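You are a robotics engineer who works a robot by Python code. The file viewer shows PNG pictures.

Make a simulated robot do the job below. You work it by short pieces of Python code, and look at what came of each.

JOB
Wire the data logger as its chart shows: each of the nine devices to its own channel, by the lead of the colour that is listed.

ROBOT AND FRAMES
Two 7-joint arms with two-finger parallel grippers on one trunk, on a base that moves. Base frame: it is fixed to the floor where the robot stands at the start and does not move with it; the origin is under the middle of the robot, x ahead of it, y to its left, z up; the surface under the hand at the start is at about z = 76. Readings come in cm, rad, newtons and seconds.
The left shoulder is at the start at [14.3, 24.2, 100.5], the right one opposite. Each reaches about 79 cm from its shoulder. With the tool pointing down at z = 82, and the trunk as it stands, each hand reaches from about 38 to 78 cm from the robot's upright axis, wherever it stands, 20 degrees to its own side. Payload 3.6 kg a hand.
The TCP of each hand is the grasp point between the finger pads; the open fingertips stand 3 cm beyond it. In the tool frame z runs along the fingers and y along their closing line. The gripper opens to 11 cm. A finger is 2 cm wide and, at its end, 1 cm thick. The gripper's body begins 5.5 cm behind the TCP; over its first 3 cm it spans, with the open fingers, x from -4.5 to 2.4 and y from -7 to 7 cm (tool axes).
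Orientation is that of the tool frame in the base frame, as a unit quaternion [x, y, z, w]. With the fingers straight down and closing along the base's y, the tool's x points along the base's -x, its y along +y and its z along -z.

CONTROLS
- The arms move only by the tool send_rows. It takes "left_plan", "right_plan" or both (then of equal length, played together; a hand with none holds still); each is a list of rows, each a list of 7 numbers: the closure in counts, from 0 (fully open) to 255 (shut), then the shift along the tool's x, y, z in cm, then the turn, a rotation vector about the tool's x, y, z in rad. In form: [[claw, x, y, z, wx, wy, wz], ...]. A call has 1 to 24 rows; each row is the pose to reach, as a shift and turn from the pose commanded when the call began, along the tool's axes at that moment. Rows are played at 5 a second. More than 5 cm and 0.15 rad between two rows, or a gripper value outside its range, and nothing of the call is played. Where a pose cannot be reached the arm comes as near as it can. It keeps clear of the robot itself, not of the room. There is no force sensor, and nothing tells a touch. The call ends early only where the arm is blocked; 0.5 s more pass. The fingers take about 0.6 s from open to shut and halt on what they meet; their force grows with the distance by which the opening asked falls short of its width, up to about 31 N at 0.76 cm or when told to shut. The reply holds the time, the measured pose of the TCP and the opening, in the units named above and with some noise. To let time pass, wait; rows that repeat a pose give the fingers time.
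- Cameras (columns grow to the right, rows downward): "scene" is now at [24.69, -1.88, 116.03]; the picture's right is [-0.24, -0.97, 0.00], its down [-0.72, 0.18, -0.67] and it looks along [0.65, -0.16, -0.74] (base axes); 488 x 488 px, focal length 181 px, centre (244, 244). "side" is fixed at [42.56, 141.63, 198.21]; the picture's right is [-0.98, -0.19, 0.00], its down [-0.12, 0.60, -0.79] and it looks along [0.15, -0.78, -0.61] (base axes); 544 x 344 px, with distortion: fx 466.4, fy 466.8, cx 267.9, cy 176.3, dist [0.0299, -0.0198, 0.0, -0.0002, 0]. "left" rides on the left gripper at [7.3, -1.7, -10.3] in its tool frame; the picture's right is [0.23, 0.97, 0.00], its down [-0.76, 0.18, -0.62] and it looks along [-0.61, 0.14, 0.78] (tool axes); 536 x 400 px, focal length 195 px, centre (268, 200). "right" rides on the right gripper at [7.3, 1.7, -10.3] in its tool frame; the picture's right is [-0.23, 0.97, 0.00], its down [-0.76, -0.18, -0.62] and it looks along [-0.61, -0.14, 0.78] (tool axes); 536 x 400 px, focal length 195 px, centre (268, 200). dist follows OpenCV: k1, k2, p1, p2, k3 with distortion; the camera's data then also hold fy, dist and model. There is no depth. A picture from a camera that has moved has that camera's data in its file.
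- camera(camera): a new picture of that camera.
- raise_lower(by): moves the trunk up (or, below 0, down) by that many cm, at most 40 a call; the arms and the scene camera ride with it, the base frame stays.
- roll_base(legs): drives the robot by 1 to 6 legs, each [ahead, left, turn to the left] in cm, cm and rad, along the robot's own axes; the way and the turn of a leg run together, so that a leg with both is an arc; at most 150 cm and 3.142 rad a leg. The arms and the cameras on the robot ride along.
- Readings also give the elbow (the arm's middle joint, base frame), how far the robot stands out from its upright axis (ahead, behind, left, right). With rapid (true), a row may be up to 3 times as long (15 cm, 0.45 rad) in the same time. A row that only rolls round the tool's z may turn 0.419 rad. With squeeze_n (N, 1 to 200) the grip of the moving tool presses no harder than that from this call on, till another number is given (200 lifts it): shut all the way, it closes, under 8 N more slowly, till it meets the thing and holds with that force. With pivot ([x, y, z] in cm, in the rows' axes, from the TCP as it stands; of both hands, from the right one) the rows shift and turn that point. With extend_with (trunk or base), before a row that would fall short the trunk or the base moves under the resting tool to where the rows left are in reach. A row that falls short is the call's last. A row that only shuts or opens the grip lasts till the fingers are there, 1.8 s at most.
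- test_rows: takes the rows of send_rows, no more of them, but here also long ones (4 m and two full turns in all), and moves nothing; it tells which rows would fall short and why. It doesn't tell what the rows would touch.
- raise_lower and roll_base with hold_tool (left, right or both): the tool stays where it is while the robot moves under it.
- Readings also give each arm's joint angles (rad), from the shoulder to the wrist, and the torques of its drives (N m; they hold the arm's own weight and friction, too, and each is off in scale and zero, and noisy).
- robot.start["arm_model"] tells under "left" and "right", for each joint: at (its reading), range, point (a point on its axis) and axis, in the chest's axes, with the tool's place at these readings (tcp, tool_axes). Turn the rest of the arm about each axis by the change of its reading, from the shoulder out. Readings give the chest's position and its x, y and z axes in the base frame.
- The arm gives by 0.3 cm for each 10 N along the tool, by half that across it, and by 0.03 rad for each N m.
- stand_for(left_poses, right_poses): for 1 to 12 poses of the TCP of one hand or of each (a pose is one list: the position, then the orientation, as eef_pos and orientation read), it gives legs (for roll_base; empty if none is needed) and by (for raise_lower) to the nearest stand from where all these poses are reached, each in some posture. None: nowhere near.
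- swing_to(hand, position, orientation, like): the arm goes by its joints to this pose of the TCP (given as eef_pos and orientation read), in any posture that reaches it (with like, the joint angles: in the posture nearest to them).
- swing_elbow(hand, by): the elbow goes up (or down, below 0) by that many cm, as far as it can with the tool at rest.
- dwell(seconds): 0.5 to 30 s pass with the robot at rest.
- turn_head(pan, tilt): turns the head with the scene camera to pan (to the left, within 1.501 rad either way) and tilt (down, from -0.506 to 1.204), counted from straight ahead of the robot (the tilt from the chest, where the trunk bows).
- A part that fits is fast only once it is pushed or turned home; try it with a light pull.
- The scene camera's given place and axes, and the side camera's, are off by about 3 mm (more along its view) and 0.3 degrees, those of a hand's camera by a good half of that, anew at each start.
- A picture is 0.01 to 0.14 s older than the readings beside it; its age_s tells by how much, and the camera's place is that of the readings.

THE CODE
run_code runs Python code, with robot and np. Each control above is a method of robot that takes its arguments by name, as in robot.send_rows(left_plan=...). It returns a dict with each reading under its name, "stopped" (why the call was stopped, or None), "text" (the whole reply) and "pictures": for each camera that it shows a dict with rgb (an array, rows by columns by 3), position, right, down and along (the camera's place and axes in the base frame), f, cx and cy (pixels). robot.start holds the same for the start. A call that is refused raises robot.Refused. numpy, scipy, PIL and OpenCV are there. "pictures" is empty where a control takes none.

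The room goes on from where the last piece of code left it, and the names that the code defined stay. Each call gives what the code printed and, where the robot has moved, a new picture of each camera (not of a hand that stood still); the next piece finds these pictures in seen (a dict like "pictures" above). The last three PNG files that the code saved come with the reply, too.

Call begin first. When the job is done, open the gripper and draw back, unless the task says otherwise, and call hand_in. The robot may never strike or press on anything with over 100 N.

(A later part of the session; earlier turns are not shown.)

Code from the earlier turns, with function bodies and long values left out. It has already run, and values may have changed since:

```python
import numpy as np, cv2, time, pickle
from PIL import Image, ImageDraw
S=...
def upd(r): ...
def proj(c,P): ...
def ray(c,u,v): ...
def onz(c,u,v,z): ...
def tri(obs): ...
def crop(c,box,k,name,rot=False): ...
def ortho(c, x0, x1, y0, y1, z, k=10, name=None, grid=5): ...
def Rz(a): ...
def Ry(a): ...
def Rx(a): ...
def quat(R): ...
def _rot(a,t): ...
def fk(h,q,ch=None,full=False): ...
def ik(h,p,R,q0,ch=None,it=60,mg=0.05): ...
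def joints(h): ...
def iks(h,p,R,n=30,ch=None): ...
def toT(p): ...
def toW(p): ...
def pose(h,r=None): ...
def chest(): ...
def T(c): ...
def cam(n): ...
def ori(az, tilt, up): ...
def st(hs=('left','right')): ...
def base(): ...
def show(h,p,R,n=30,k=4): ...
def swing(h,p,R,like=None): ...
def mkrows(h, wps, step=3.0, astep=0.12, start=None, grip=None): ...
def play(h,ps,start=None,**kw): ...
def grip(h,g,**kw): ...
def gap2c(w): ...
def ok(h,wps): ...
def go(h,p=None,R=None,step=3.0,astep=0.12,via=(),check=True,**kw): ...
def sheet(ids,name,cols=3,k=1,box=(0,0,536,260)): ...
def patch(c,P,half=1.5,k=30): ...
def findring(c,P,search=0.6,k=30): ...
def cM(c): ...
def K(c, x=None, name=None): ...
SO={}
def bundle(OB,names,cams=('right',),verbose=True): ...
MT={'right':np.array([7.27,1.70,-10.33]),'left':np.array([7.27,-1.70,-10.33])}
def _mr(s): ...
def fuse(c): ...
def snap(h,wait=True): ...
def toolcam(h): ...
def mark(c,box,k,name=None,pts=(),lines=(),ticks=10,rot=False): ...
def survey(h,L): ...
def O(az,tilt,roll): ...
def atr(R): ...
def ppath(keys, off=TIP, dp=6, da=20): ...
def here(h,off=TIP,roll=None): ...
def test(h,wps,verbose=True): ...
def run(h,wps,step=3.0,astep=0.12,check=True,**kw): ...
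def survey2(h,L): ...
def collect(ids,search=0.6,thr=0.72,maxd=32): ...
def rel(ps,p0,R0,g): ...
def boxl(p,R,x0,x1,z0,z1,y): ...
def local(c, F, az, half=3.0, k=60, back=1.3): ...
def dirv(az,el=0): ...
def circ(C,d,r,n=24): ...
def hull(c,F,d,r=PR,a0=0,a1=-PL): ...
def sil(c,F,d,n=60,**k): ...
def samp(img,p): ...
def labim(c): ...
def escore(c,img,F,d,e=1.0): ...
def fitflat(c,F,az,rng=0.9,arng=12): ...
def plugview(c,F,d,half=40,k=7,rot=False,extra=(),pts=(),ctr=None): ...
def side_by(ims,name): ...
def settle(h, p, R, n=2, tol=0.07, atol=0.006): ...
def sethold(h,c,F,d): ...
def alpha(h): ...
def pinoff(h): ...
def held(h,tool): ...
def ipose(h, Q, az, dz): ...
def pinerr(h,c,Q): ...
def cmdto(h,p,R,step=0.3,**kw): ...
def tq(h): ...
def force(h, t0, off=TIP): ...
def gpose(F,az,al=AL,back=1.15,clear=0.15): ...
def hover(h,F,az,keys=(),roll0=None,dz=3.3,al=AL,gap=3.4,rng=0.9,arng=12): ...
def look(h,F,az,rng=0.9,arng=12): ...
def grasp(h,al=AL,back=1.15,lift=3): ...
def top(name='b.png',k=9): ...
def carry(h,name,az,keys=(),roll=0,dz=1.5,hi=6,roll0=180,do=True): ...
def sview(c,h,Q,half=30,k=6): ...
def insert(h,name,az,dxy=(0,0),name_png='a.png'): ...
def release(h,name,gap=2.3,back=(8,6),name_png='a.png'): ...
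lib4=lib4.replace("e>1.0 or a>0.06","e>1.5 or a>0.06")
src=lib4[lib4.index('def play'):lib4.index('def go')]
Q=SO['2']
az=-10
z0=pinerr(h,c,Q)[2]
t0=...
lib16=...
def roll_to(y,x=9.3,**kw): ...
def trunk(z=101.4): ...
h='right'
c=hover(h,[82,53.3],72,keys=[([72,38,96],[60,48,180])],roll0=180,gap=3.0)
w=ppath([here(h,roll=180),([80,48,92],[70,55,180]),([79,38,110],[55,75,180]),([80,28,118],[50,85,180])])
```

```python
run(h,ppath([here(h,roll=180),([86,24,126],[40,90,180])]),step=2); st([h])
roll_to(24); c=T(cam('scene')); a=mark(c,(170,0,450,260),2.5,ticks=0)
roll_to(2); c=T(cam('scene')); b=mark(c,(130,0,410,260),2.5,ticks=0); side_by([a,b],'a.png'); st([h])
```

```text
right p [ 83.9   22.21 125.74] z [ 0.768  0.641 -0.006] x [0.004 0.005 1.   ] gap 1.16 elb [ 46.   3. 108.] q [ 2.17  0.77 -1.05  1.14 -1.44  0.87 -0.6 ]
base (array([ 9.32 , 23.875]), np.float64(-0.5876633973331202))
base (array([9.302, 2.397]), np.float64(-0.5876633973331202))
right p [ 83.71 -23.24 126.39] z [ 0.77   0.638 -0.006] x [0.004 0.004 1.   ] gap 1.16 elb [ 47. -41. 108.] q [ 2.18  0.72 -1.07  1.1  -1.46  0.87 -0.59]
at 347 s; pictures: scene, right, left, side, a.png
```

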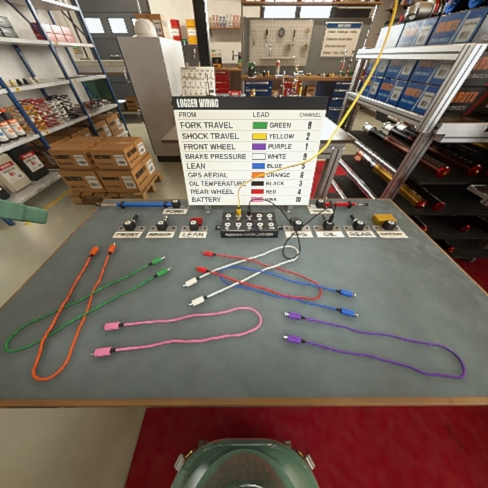

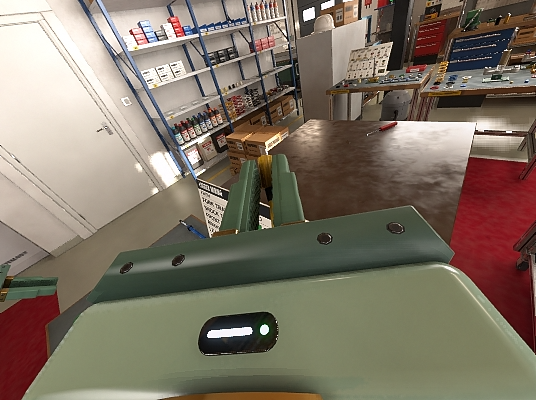

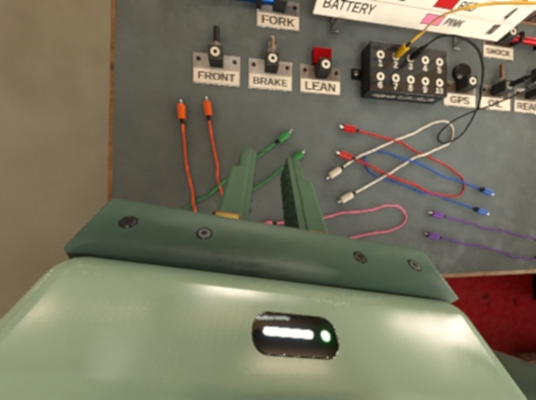

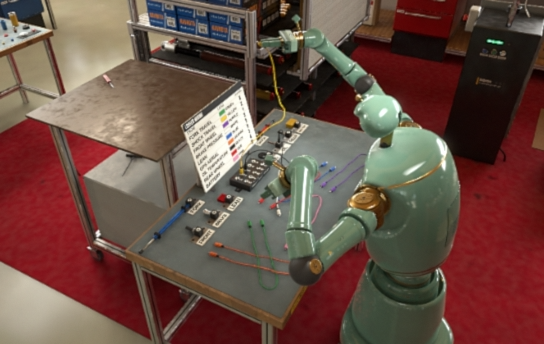

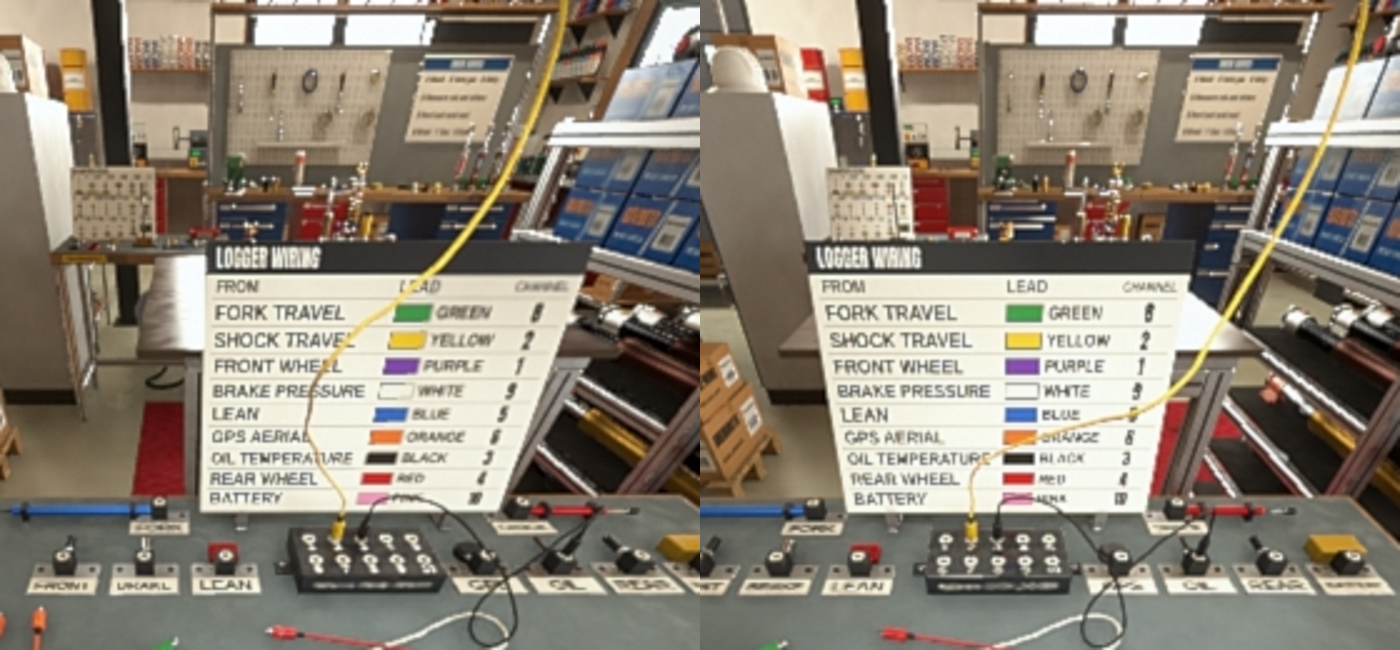

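```python
al=alpha(h)
for az in(15,25,35,45):
    for ro in(360,0):
        print(az,ro,carry(h,'SHOCK',az,keys=[([88,-28,112],[35,60,180]),([90,-33,100],[az,al+5,ro])],roll=ro,dz=-2,do=False))
o=iks(h,*ipose(h,SO['SHOCK'],25,0),n=40)
for m,q,e in o[:12]: print('%.2f'%m,q.round(2),e.round(0))
```

```text
15 360 True
right hand would fall short: row 11, 12, 13, 14, 15, 16, 17 (row 11: joint 7 at its end (1 is at the shoulder); short by 0.8 cm and 0.244 rad; another posture of the arm reaches the last pose; with extend_with the robot looks for a place from which the rows are in reach)
15 0 False
25 360 True
right hand would fall short: row 10, 11, 12, 13, 14, 15, 16, 17 (row 10: joint 7 at its end (1 is at the shoulder); short by 0.7 cm and 0.209 rad; another posture of the arm reaches the last pose; with extend_with the robot looks for a place from which the rows are in reach)
25 0 False
35 360 True
right hand would fall short: row 9, 10, 11, 12, 13, 14, 15, 16, 17 (row 9: joint 7 at its end (1 is at the shoulder); short by 0.4 cm and 0.105 rad; another posture of the arm reaches the last pose; with extend_with the robot looks for a place from which the rows are in reach)
35 0 False
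right hand would fall short: row 11, 12, 13, 14, 15, 16, 17 (row 11: the arm is stretched; short by 0.9 cm and 0.175 rad; the last pose is in reach with the trunk moved by -5.0 cm; with extend_with the robot looks for a place from which the rows are in reach)
45 360 False
right hand would fall short: row 9, 10, 11, 12, 13, 14, 15, 16, 17 (row 9: joint 7 at its end (1 is at the shoulder); short by 1.2 cm and 0.367 rad; the last pose is in reach with the trunk moved by -5.0 cm; with extend_with the robot looks for a place from which the rows are in reach)
45 0 False
0.82 [ 1.64  0.53 -0.95  0.86  1.6  -1.26  0.08] [ 51. -36.  94.]
0.82 [ 1.75  0.58 -1.24  0.86  1.77 -1.13  0.06] [ 50. -37.  96.]
0.82 [ 1.83  0.59 -1.44  0.86  1.9  -1.04  0.04] [ 51. -37.  98.]
0.82 [ 1.55  0.45 -0.66  0.86  1.42 -1.39  0.07] [ 51. -34.  92.]
0.82 [ 1.58  0.49 -0.77  0.86  1.49 -1.35  0.07] [ 51. -35.  93.]
0.82 [ 1.56  0.46 -0.69  0.86  1.44 -1.38  0.07] [ 51. -35.  92.]
0.81 [ 1.52  0.41 -0.52  0.86  1.33 -1.45  0.05] [ 51. -33.  91.]
0.51 [ 1.47  0.11  0.21  0.86  0.79 -1.7  -0.13] [ 52. -26.  89.]
0.39 [ 2.04  0.57 -1.97  0.86 -1.28  0.82  2.61] [ 51. -37. 102.]
0.31 [ 1.54  0.44 -0.62  0.86 -2.55  1.41  2.4 ] [ 51. -34.  92.]
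0.28 [ 1.61 -0.12  0.84  0.86  2.33  1.69  1.69] [ 54. -21.  92.]
0.25 [ 2.12 -0.15  2.19  0.86 -1.1  -1.16 -1.  ] [ 54. -20. 105.]
at 348 s; pictures: scene, side
```

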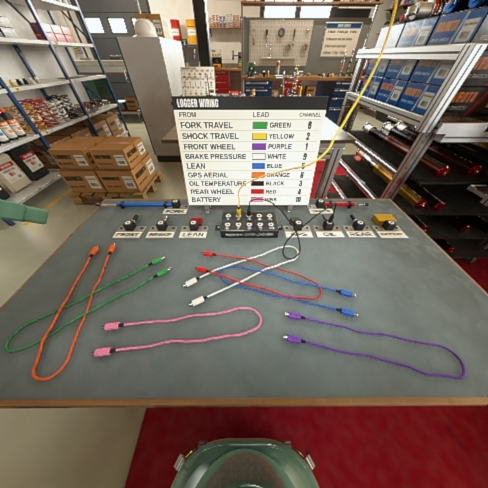

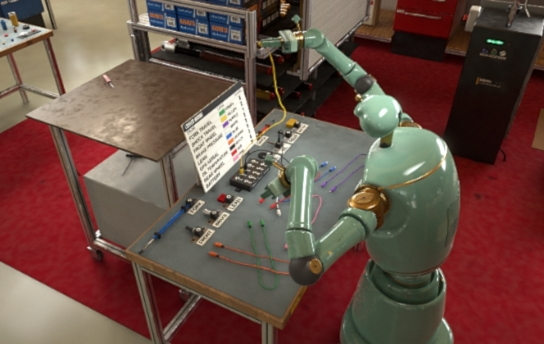

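```python
c=carry(h,'SHOCK',28,keys=[([88,-28,112],[35,60,180]),([90,-33,100],[28,al+5,360])],roll=360)
sview(c,h,SO['SHOCK'],40).save('b.png')
```

```text
right p [ 90.29 -27.86  84.5 ] z [ 0.57   0.303 -0.764] x [-0.674 -0.359 -0.646] gap 1.16 elb [ 51. -37.  98.] q [ 1.83  0.58 -1.41  0.82 -1.78  1.08  2.51]
pin [0.095 0.109 1.479]
at 362 s; pictures: scene, right, side, b.png
```

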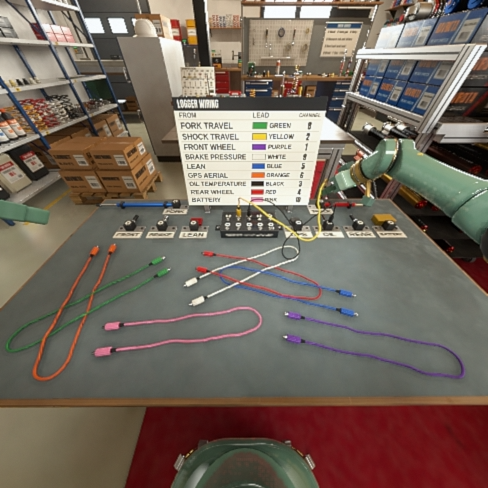

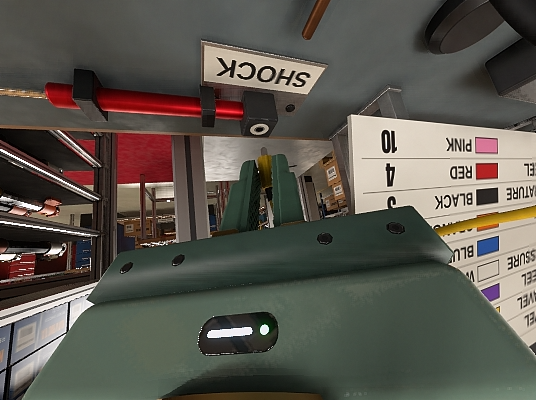

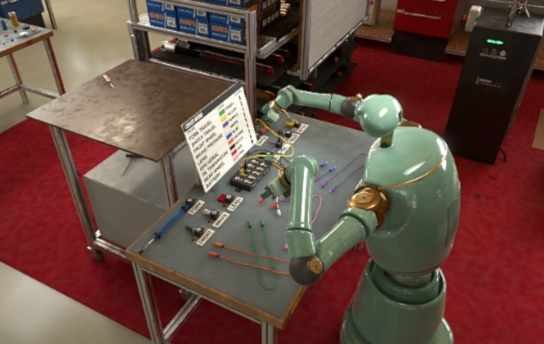

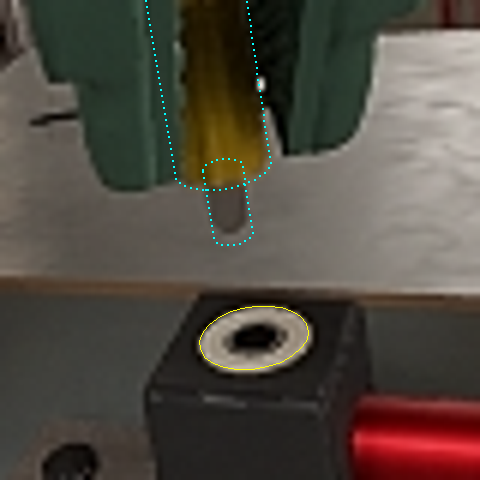

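```python
if insert(h,'SHOCK',28):
    release(h,'SHOCK',gap=2.4,back=(4,9))
    run(h,ppath([here(h,roll=360),([76,-38,100],[28,40,360]),([66,-34,100],[40,45,180])]))
    run(h,ppath([here(h,roll=180),([72,-20,96],[45,40,180])])); ca=snap(h)
    run(h,ppath([here(h,roll=180),([62,-34,100],[30,45,180])])); cs=T(cam('scene'))
    mark(ca,(130,0,450,230),3.5,'b.png',ticks=20); mark(cs,(210,180,370,280),7,'c.png')
```

```text
above [0.001 0.07  0.601] ring (array([-0.024,  0.036,  0.   ]), 0.93)
   0.0 [ 0.066  0.001 -0.08 ] [-0.3  0.2  0.5]
   -0.4 [ 0.039  0.049 -0.257] [-1.2  0.4  3.4]
   -0.8 [ 0.022 -0.003 -0.435] [-2.1  0.   8. ]
   -1.2 [ 0.041 -0.042 -0.482] [-3.1  0.1 11.7]
   -1.6 [ 0.06  -0.085 -1.008] [-2.7  0.1 11.8]
   -1.9 [ 0.114 -0.055 -0.971] [-2.6  0.2 15.9]
pull [ 0.079 -0.055 -0.966] [-2.   0.7 -6.4]
push [ 0.051  0.066 -1.043] [-2.9 -0.   9.7]
seated
at 393 s; pictures: scene, right, side, a.png, b.png, c.png
```

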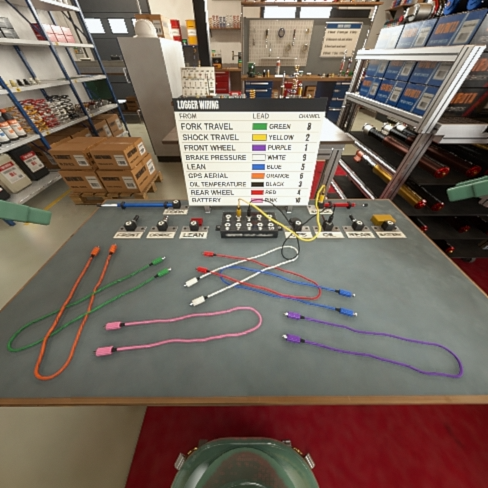

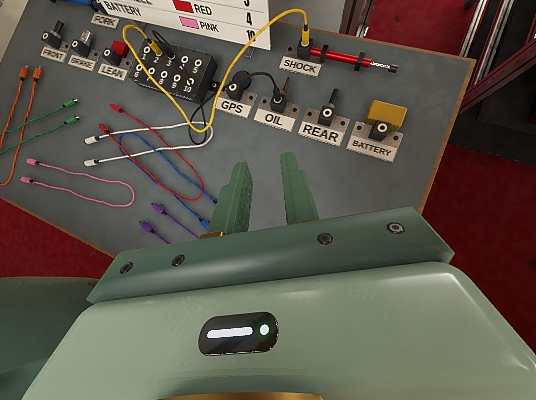

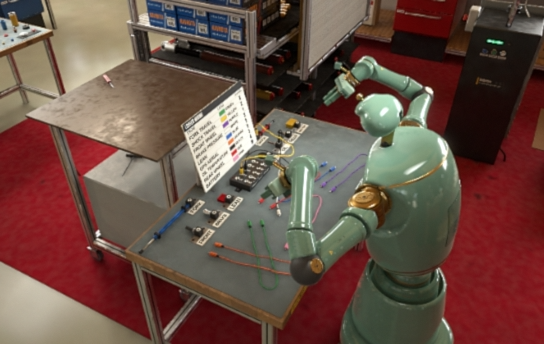

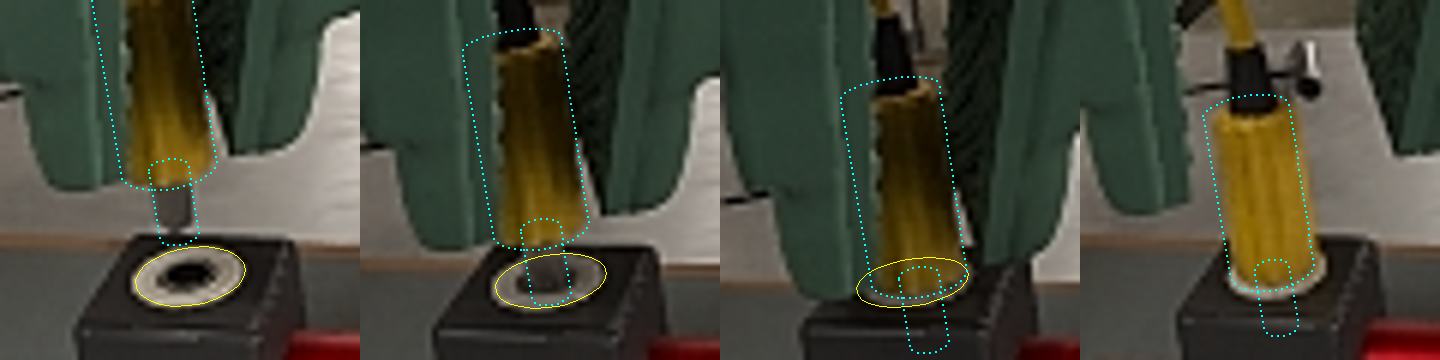

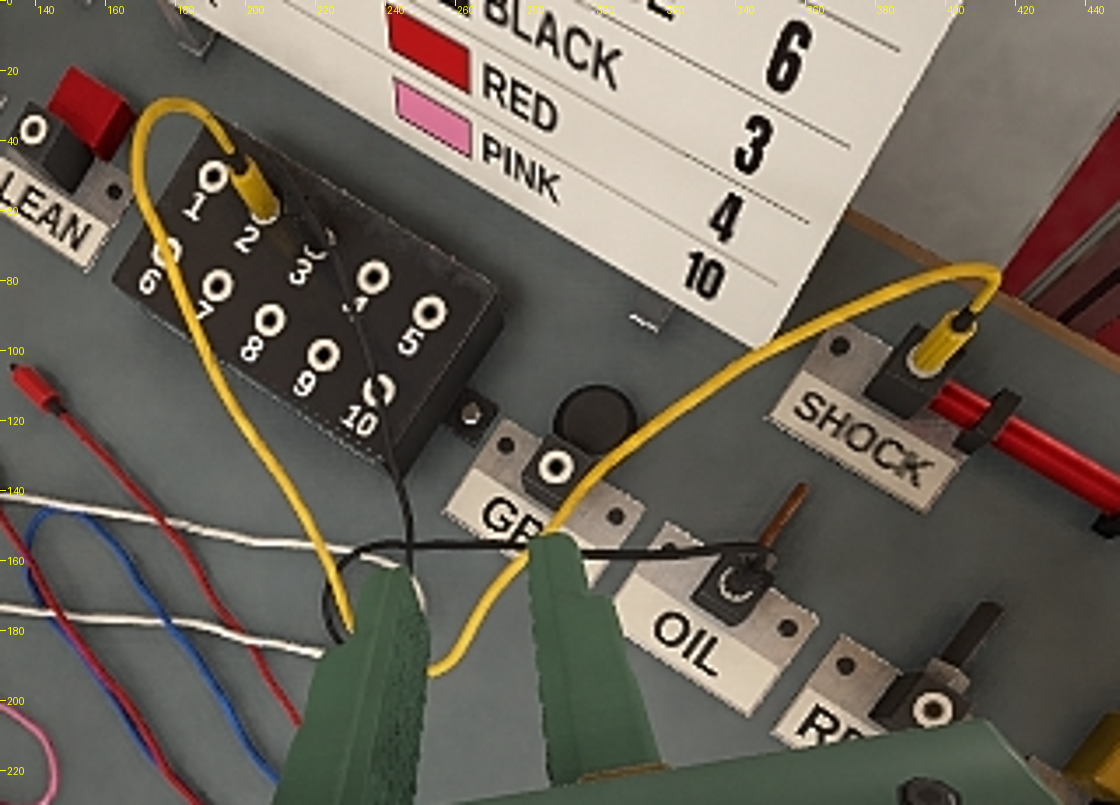

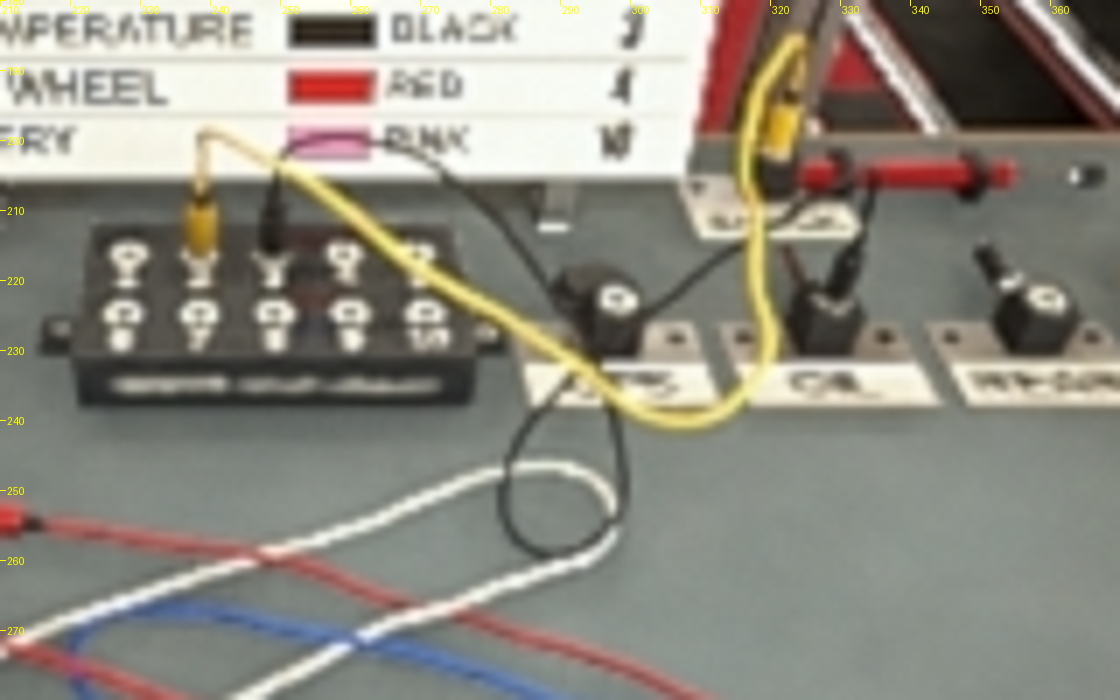

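```python
lib17 = r'''
def above(h,xy,az,z=108,tilt=22,keys=()):
    # camera straight above xy, at height z
    a=[az,tilt,180]; off=MT[h]
    run(h,ppath([here(h,off,180)]+list(keys)+[([xy[0],xy[1],z],a)],off)); return snap(h)
def plumb(c,names,name='a.png',box=None,k=5,h=9):
    L=[[SO[n],SO[n]+[0,0,h]] for n in names]
    uv=proj(c,[SO[n] for n in names])
    if box is None: box=(int(uv[:,0].min()-45),int(uv[:,1].min()-45),int(uv[:,0].max()+45),int(uv[:,1].max()+45))
    im=mark(c,box,k,None,ticks=0); d=ImageDraw.Draw(im)
    for n in names:
        for z in range(0,h+1):
            u,v=proj(c,SO[n]+[0,0,z])[0]; x,y=(u-box[0])*k,(v-box[1])*k; d.ellipse((x-1.5,y-1.5,x+1.5,y+1.5),fill=(0,255,255) if z%3 else (255,0,255))
    if name: im.save(name)
    return im
'''
open('lib17.py','w').write(lib17); exec(lib17)
grip('right',gap2c(8))
c=above('right',[78.5,-5],15,z=109); plumb(c,['1','6','8','9','10','4','5','GPS'],'b.png',k=4.5); st(['right'])
run('right',ppath([here('right',roll=180),([60,-34,102],[30,45,180])]))
h='left'
c=hover(h,[72.6,41.2],12,keys=[([66,38,92],[10,48,180])],roll0=180,gap=3.0)
```

```text
right p [75.13 -3.95 96.29] z [ 0.361  0.092 -0.928] x [0.896 0.24  0.373] gap 7.93 elb [ 53. -29. 108.] q [ 2.19  0.33 -1.53  1.41 -2.18  1.78  0.27]
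left hand would fall short: row 6 (row 6: joint 3, 5 at its end (1 is at the shoulder); short by 0.8 cm and 0.0 rad; another posture of the arm reaches the last pose; with extend_with the robot looks for a place from which the rows are in reach)
at 402 s; pictures: scene, right, side, b.png
```

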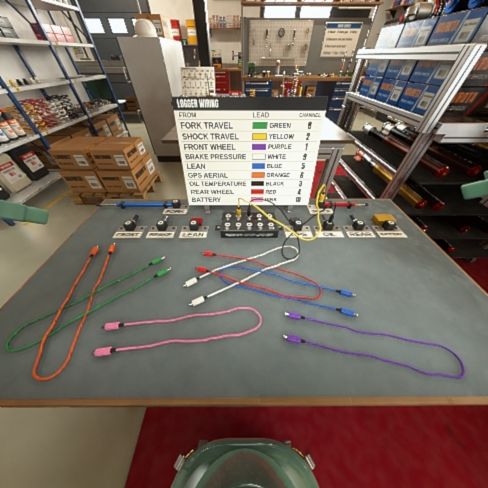

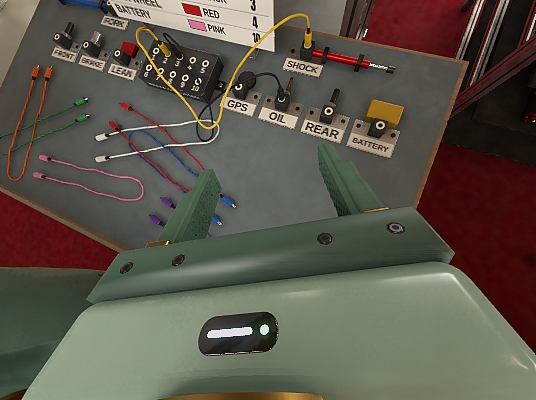

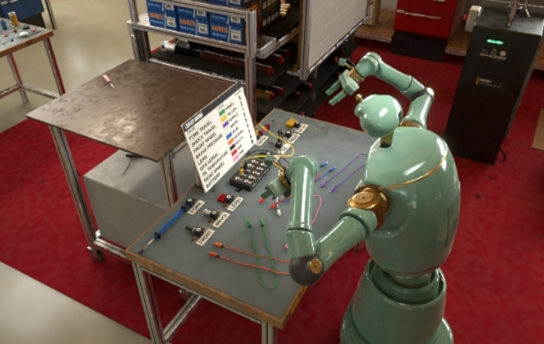

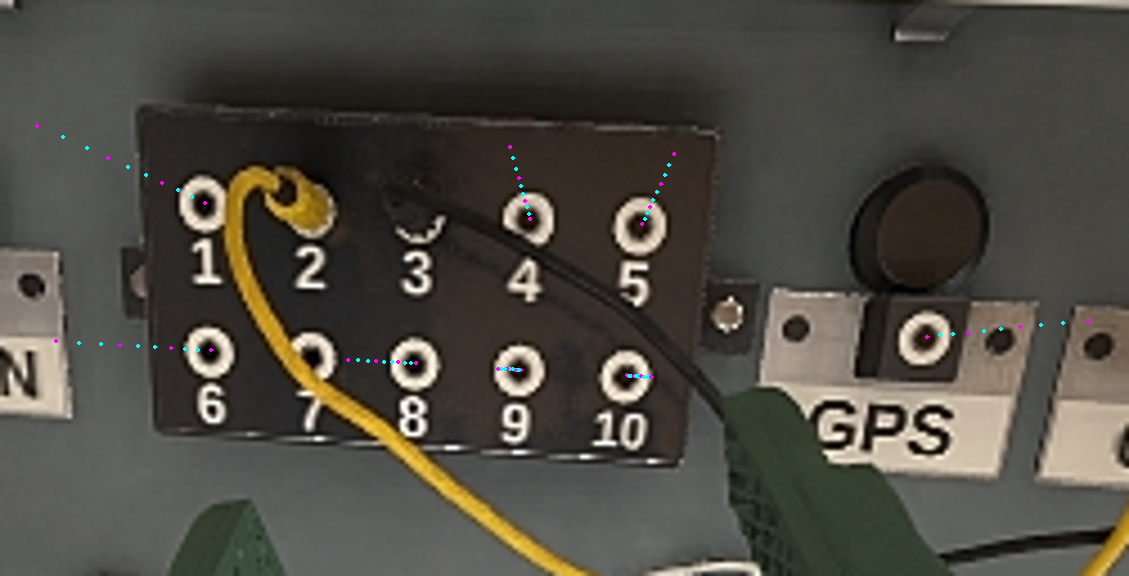

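```python
roll_to(-11)
c=hover(h,[72.6,41.2],12,keys=[([66,38,92],[10,48,180])],roll0=180,gap=3.0)
```

```text
base (array([  8.983, -11.202]), np.float64(-0.4730718383069572))
plug [72.397 40.952 76.65 ] az 7.1 score 4.79
left p [69.15 40.55 82.51] z [ 0.748  0.159 -0.645] x [0.631 0.132 0.764] gap 3.05 elb [ 27.  44. 100.] q [ 1.17  1.56 -1.    1.89 -2.51  0.83  0.69]
at 407 s; pictures: scene, right, left, side, a.png
```

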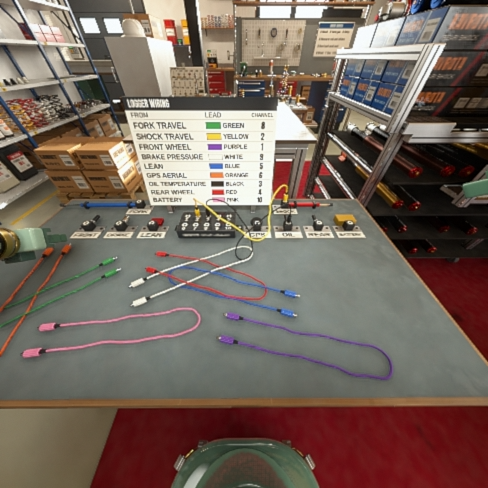

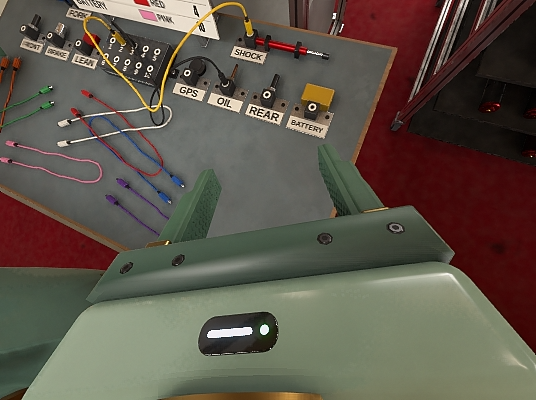

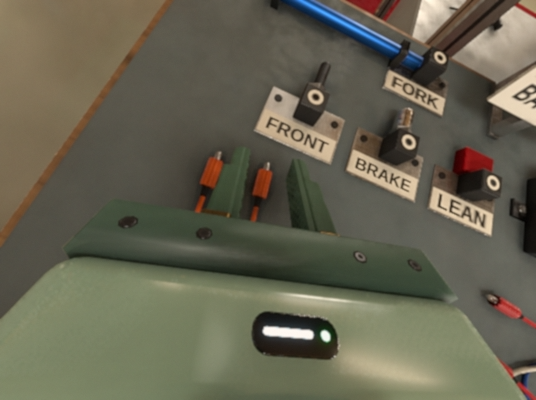

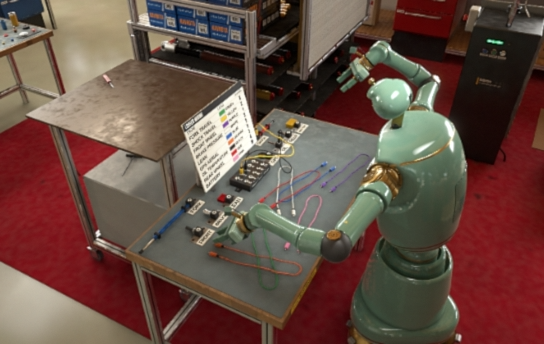

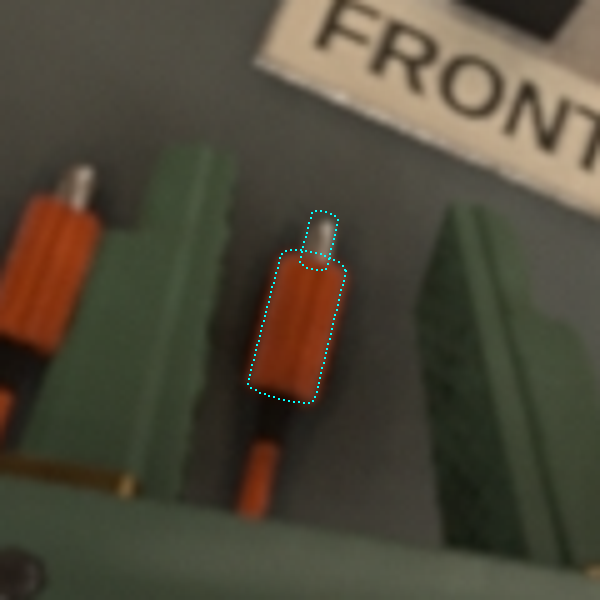

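```python
run('left',ppath([here('left',roll=180),([68,40,92],[5,48,180]),([56,26,102],[-10,40,180])]))
roll_to(6)
h='right'
c=hover(h,[69,13.2],78,keys=[([60,-5,100],[60,48,180]),([66,10,92],[78,50,180])],roll0=180,gap=3.0)
```

```text
base (array([9.88 , 6.428]), np.float64(-0.5876633973331202))
plug [68.953 13.569 76.65 ] az 81.2 score 5.23
right p [68.2   9.72 82.55] z [ 0.16   0.749 -0.642] x [0.134 0.628 0.766] gap 3.06 elb [ 52. -30.  94.] q [ 1.7   0.48 -1.47  1.7  -1.8   0.85 -0.47]
at 419 s; pictures: scene, right, left, side, a.png
```

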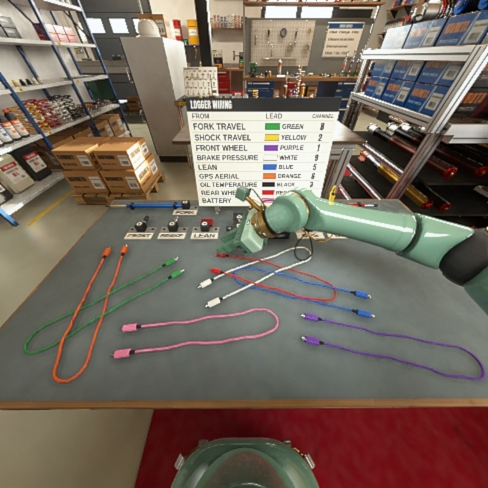

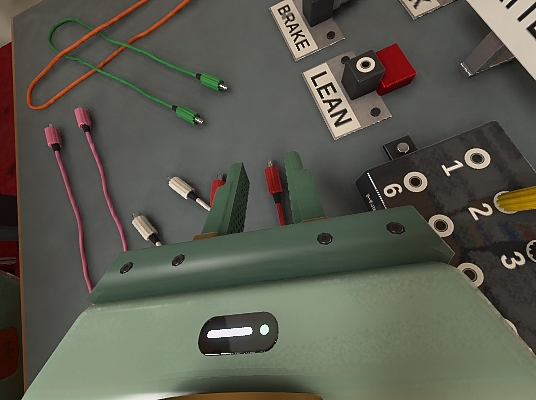

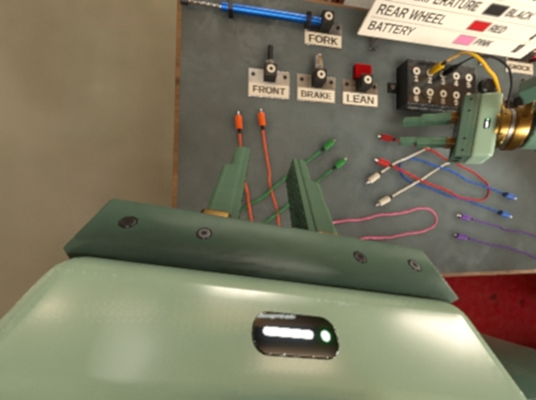

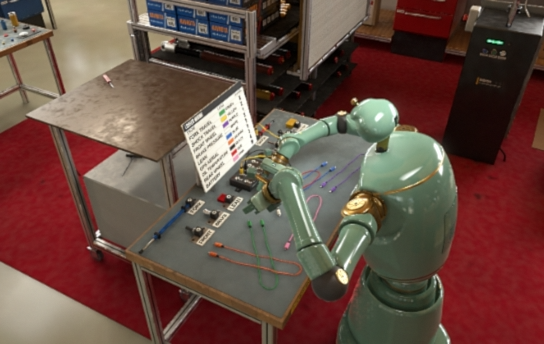

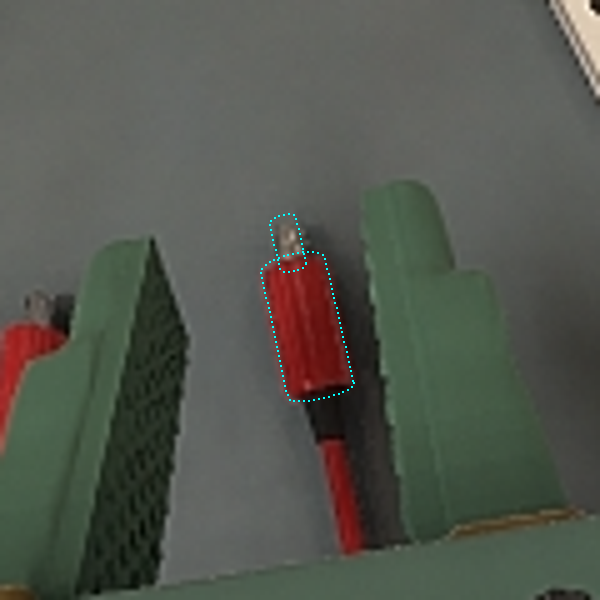

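```python
grasp(h); al=alpha(h)
c=carry(h,'4',12,keys=[([68,11,88],[78,50,180]),([69,6,94],[45,48,170]),([73,0,94],[12,al,0])],dz=9,hi=12)
plumb(c,['4'],'b.png',box=(170,20,380,190),k=4.5)
```

```text
refit [-0.096 -0.028  0.   ] 0.0 4.45
down [0.03  0.009 0.001] f [ 0.07  -0.279 -0.073]
gap 1.2
hold [0.563 0.    4.092] alpha 40.0
right p [80.53 -3.55 92.68] z [ 0.63   0.131 -0.766] x [-0.75  -0.155 -0.643] gap 1.2 elb [ 51. -28. 113.] q [ 2.41  0.38 -2.08  1.55 -1.99  1.01 -2.33]
pin [-0.031  0.051  8.834]
at 437 s; pictures: scene, right, side, a.png, b.png
```

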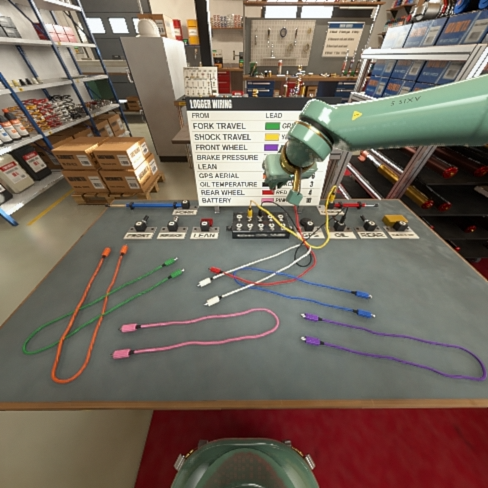

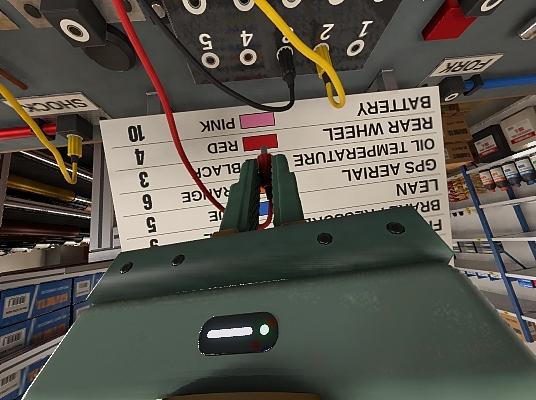

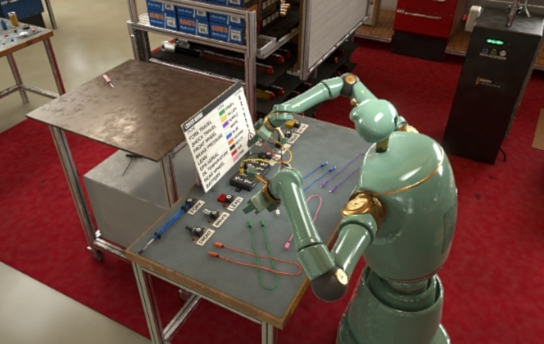

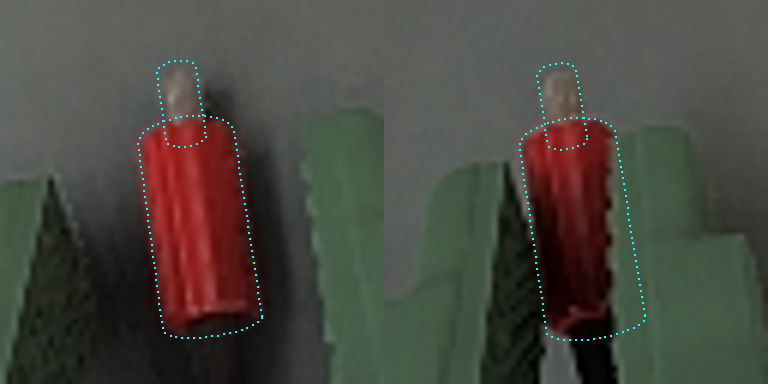

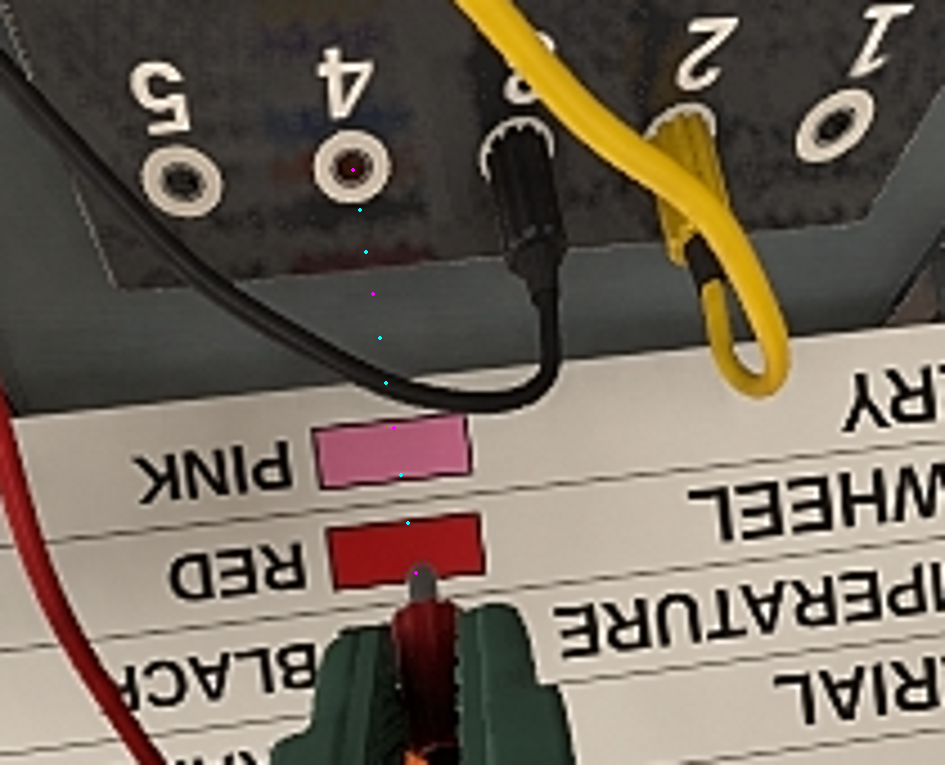

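```python
Q=SO['4']; t0=tq(h)
go(h,*ipose(h,Q+[1.0,-0.3,0],12,7.5),step=1); go(h,*ipose(h,Q+[1.0,-0.3,0],12,3),step=0.7); a=snap(h); print(force(h,t0))
go(h,*ipose(h,Q,12,1.3),step=0.5); c=snap(h); print(force(h,t0),pinerr(h,c,Q))
side_by([sview(x,h,Q,70,4) for x in(a,c)],'b.png')
```

```text
[ 1.243 -0.013 -0.586]
[ 1.805 -0.272 -0.311] [-0.077  0.18   1.391]
at 442 s; pictures: scene, right, side, b.png
```

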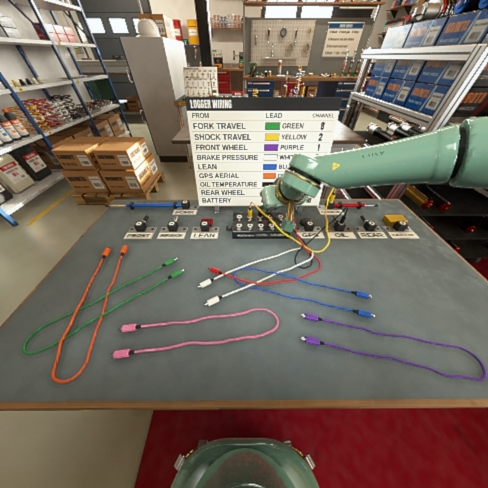

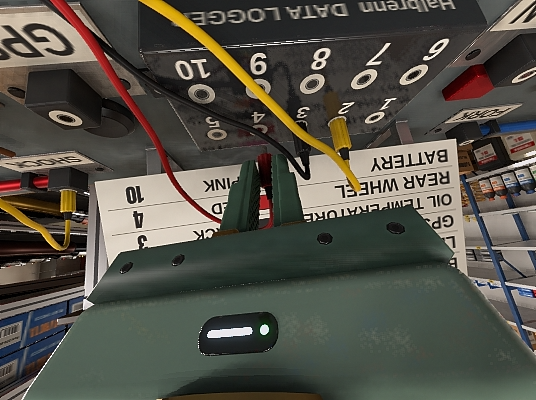

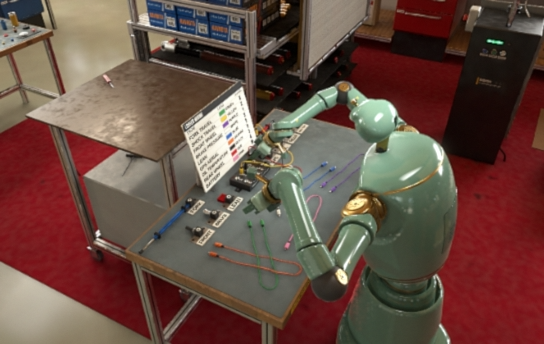

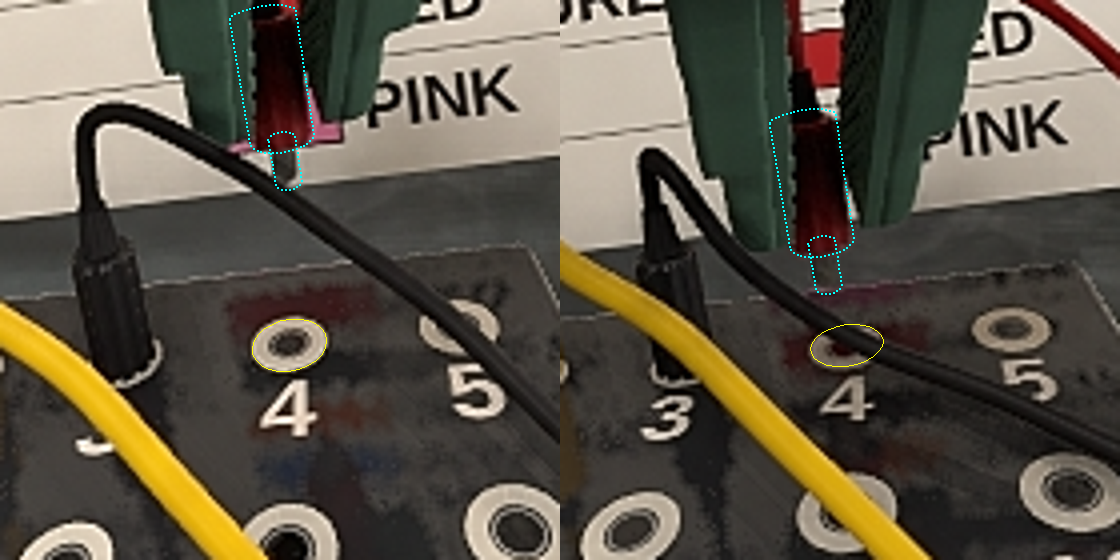

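```python
if insert(h,'4',12):
    release(h,'4',gap=2.0,back=(5,9))
    run(h,ppath([here(h,roll=0),([62,-12,102],[12,40,0]),([58,-26,102],[45,45,180])])); top()
```

```text
above [ 0.074 -0.034  0.565] ring (array([0.017, 0.035, 0.   ]), 0.49)
   0.0 [-0.106  0.005  0.014] [ 0.4  0.1 -0.3]
   -0.4 [-0.074 -0.045 -0.253] [ 1.2 -0.6  3.1]
   -0.8 [-0.023 -0.005 -0.435] [-1.9 -1.3  5.7]
   -1.2 [-0.13  -0.018 -0.504] [ 0.5 -2.  10.7]
   -1.6 [ 0.017 -0.024 -0.958] [ 0.6 -1.6  9.4]
   -1.9 [ 0.044 -0.058 -0.993] [ 0.3 -2.3 16.2]
pull [ 0.027 -0.072 -1.052] [  1.2   0.5 -10. ]
push [-0.043 -0.028 -1.076] [ 0.1 -1.3  8.2]
seated
at 469 s; pictures: scene, right, side, a.png, b.png
```

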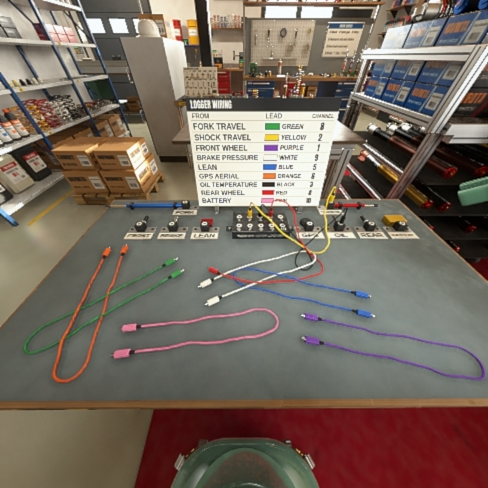

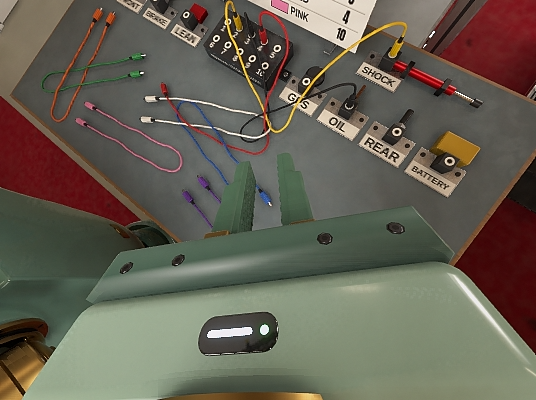

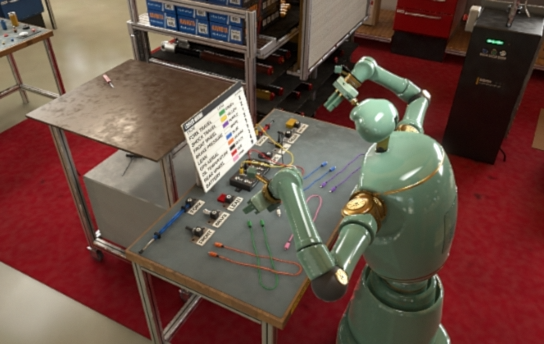

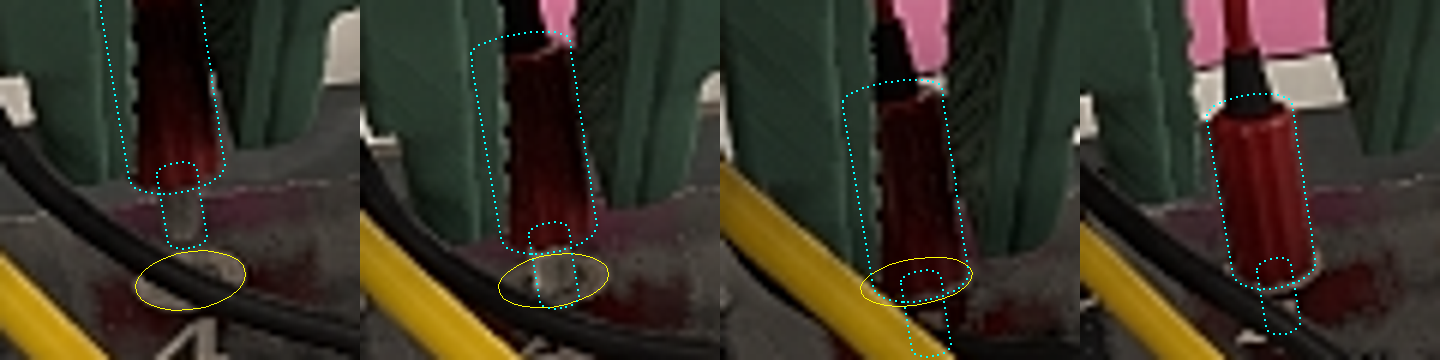

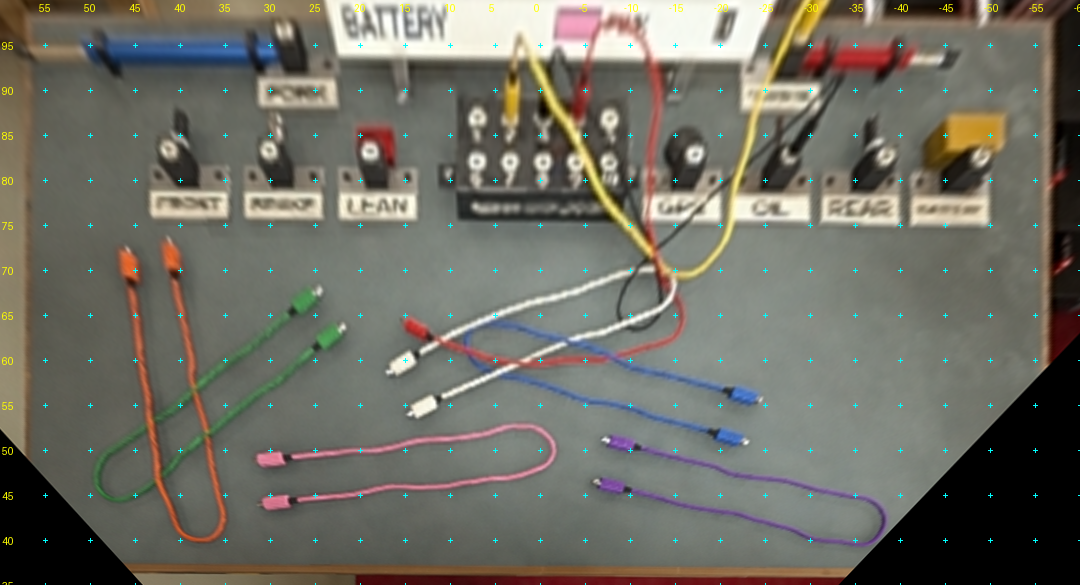

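```python
c=hover(h,[64.3,14.7],56,keys=[([58,0,98],[56,48,180])],roll0=180,gap=2.5)
```

```text
plug [63.891 14.955 76.65 ] az 56.6 score 4.74
right p [62.51 11.92 82.08] z [ 0.434  0.632 -0.642] x [0.357 0.533 0.767] gap 2.48 elb [ 53. -28.  99.] q [ 1.89  0.42 -1.76  2.05 -2.67  0.93  0.78]
at 474 s; pictures: scene, right, side, a.png
```

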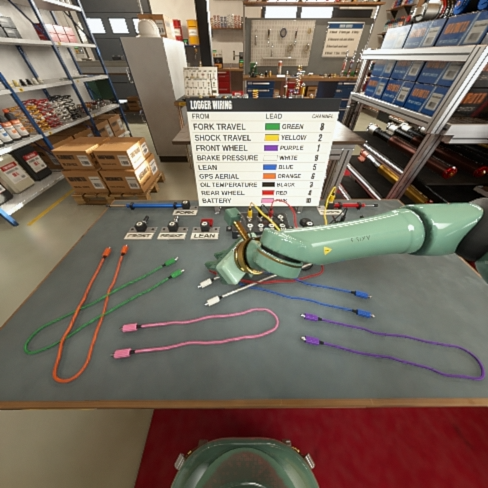

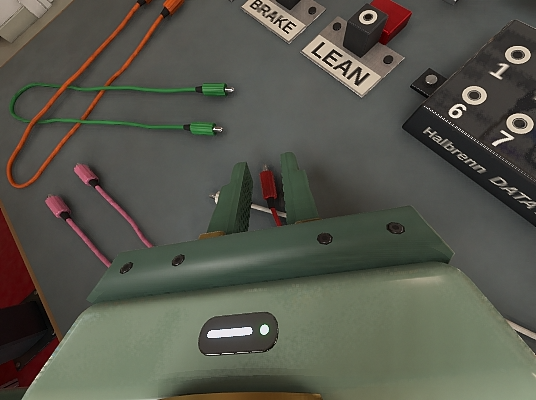

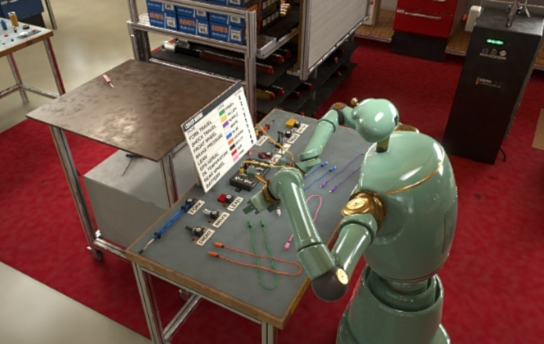

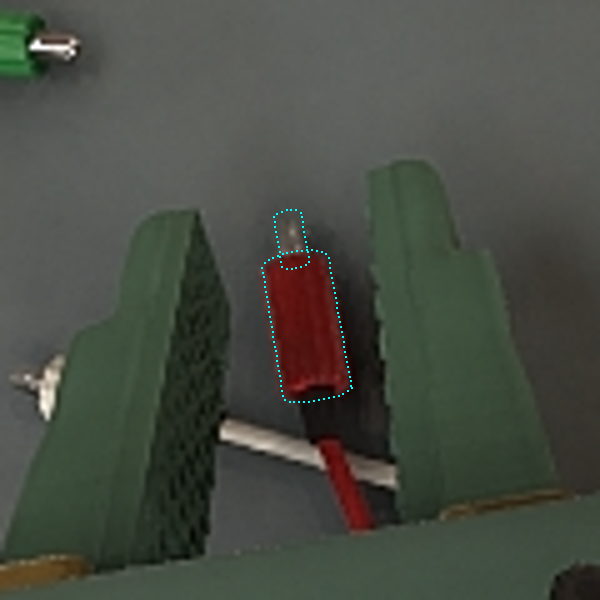

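```python
grasp(h); al=alpha(h)
keys=[([61,10,90],[56,50,180]),([56,-12,95],[50,48,180]),([62,-34,94],[30,45,270]),([72,-37,90],[20,al,360])]
if carry(h,'REAR',20,keys=keys,roll=360,dz=-2,do=False):
    c=carry(h,'REAR',20,keys=keys,roll=360); sview(c,h,SO['REAR'],40).save('b.png')
```

```text
refit [-0.071 -0.044  0.   ] -0.6 4.57
down [ 0.041 -0.002  0.078] f [-0.275  0.033 -0.002]
gap 1.16
hold [0.45  0.    4.135] alpha 40.1
right hand would fall short: row 6, 7 (row 6: joint 4 at its end (1 is at the shoulder); short by 2.8 cm and 0.017 rad; another posture of the arm reaches the last pose; with extend_with the robot looks for a place from which the rows are in reach)
at 481 s; pictures: scene, right, side, a.png
```

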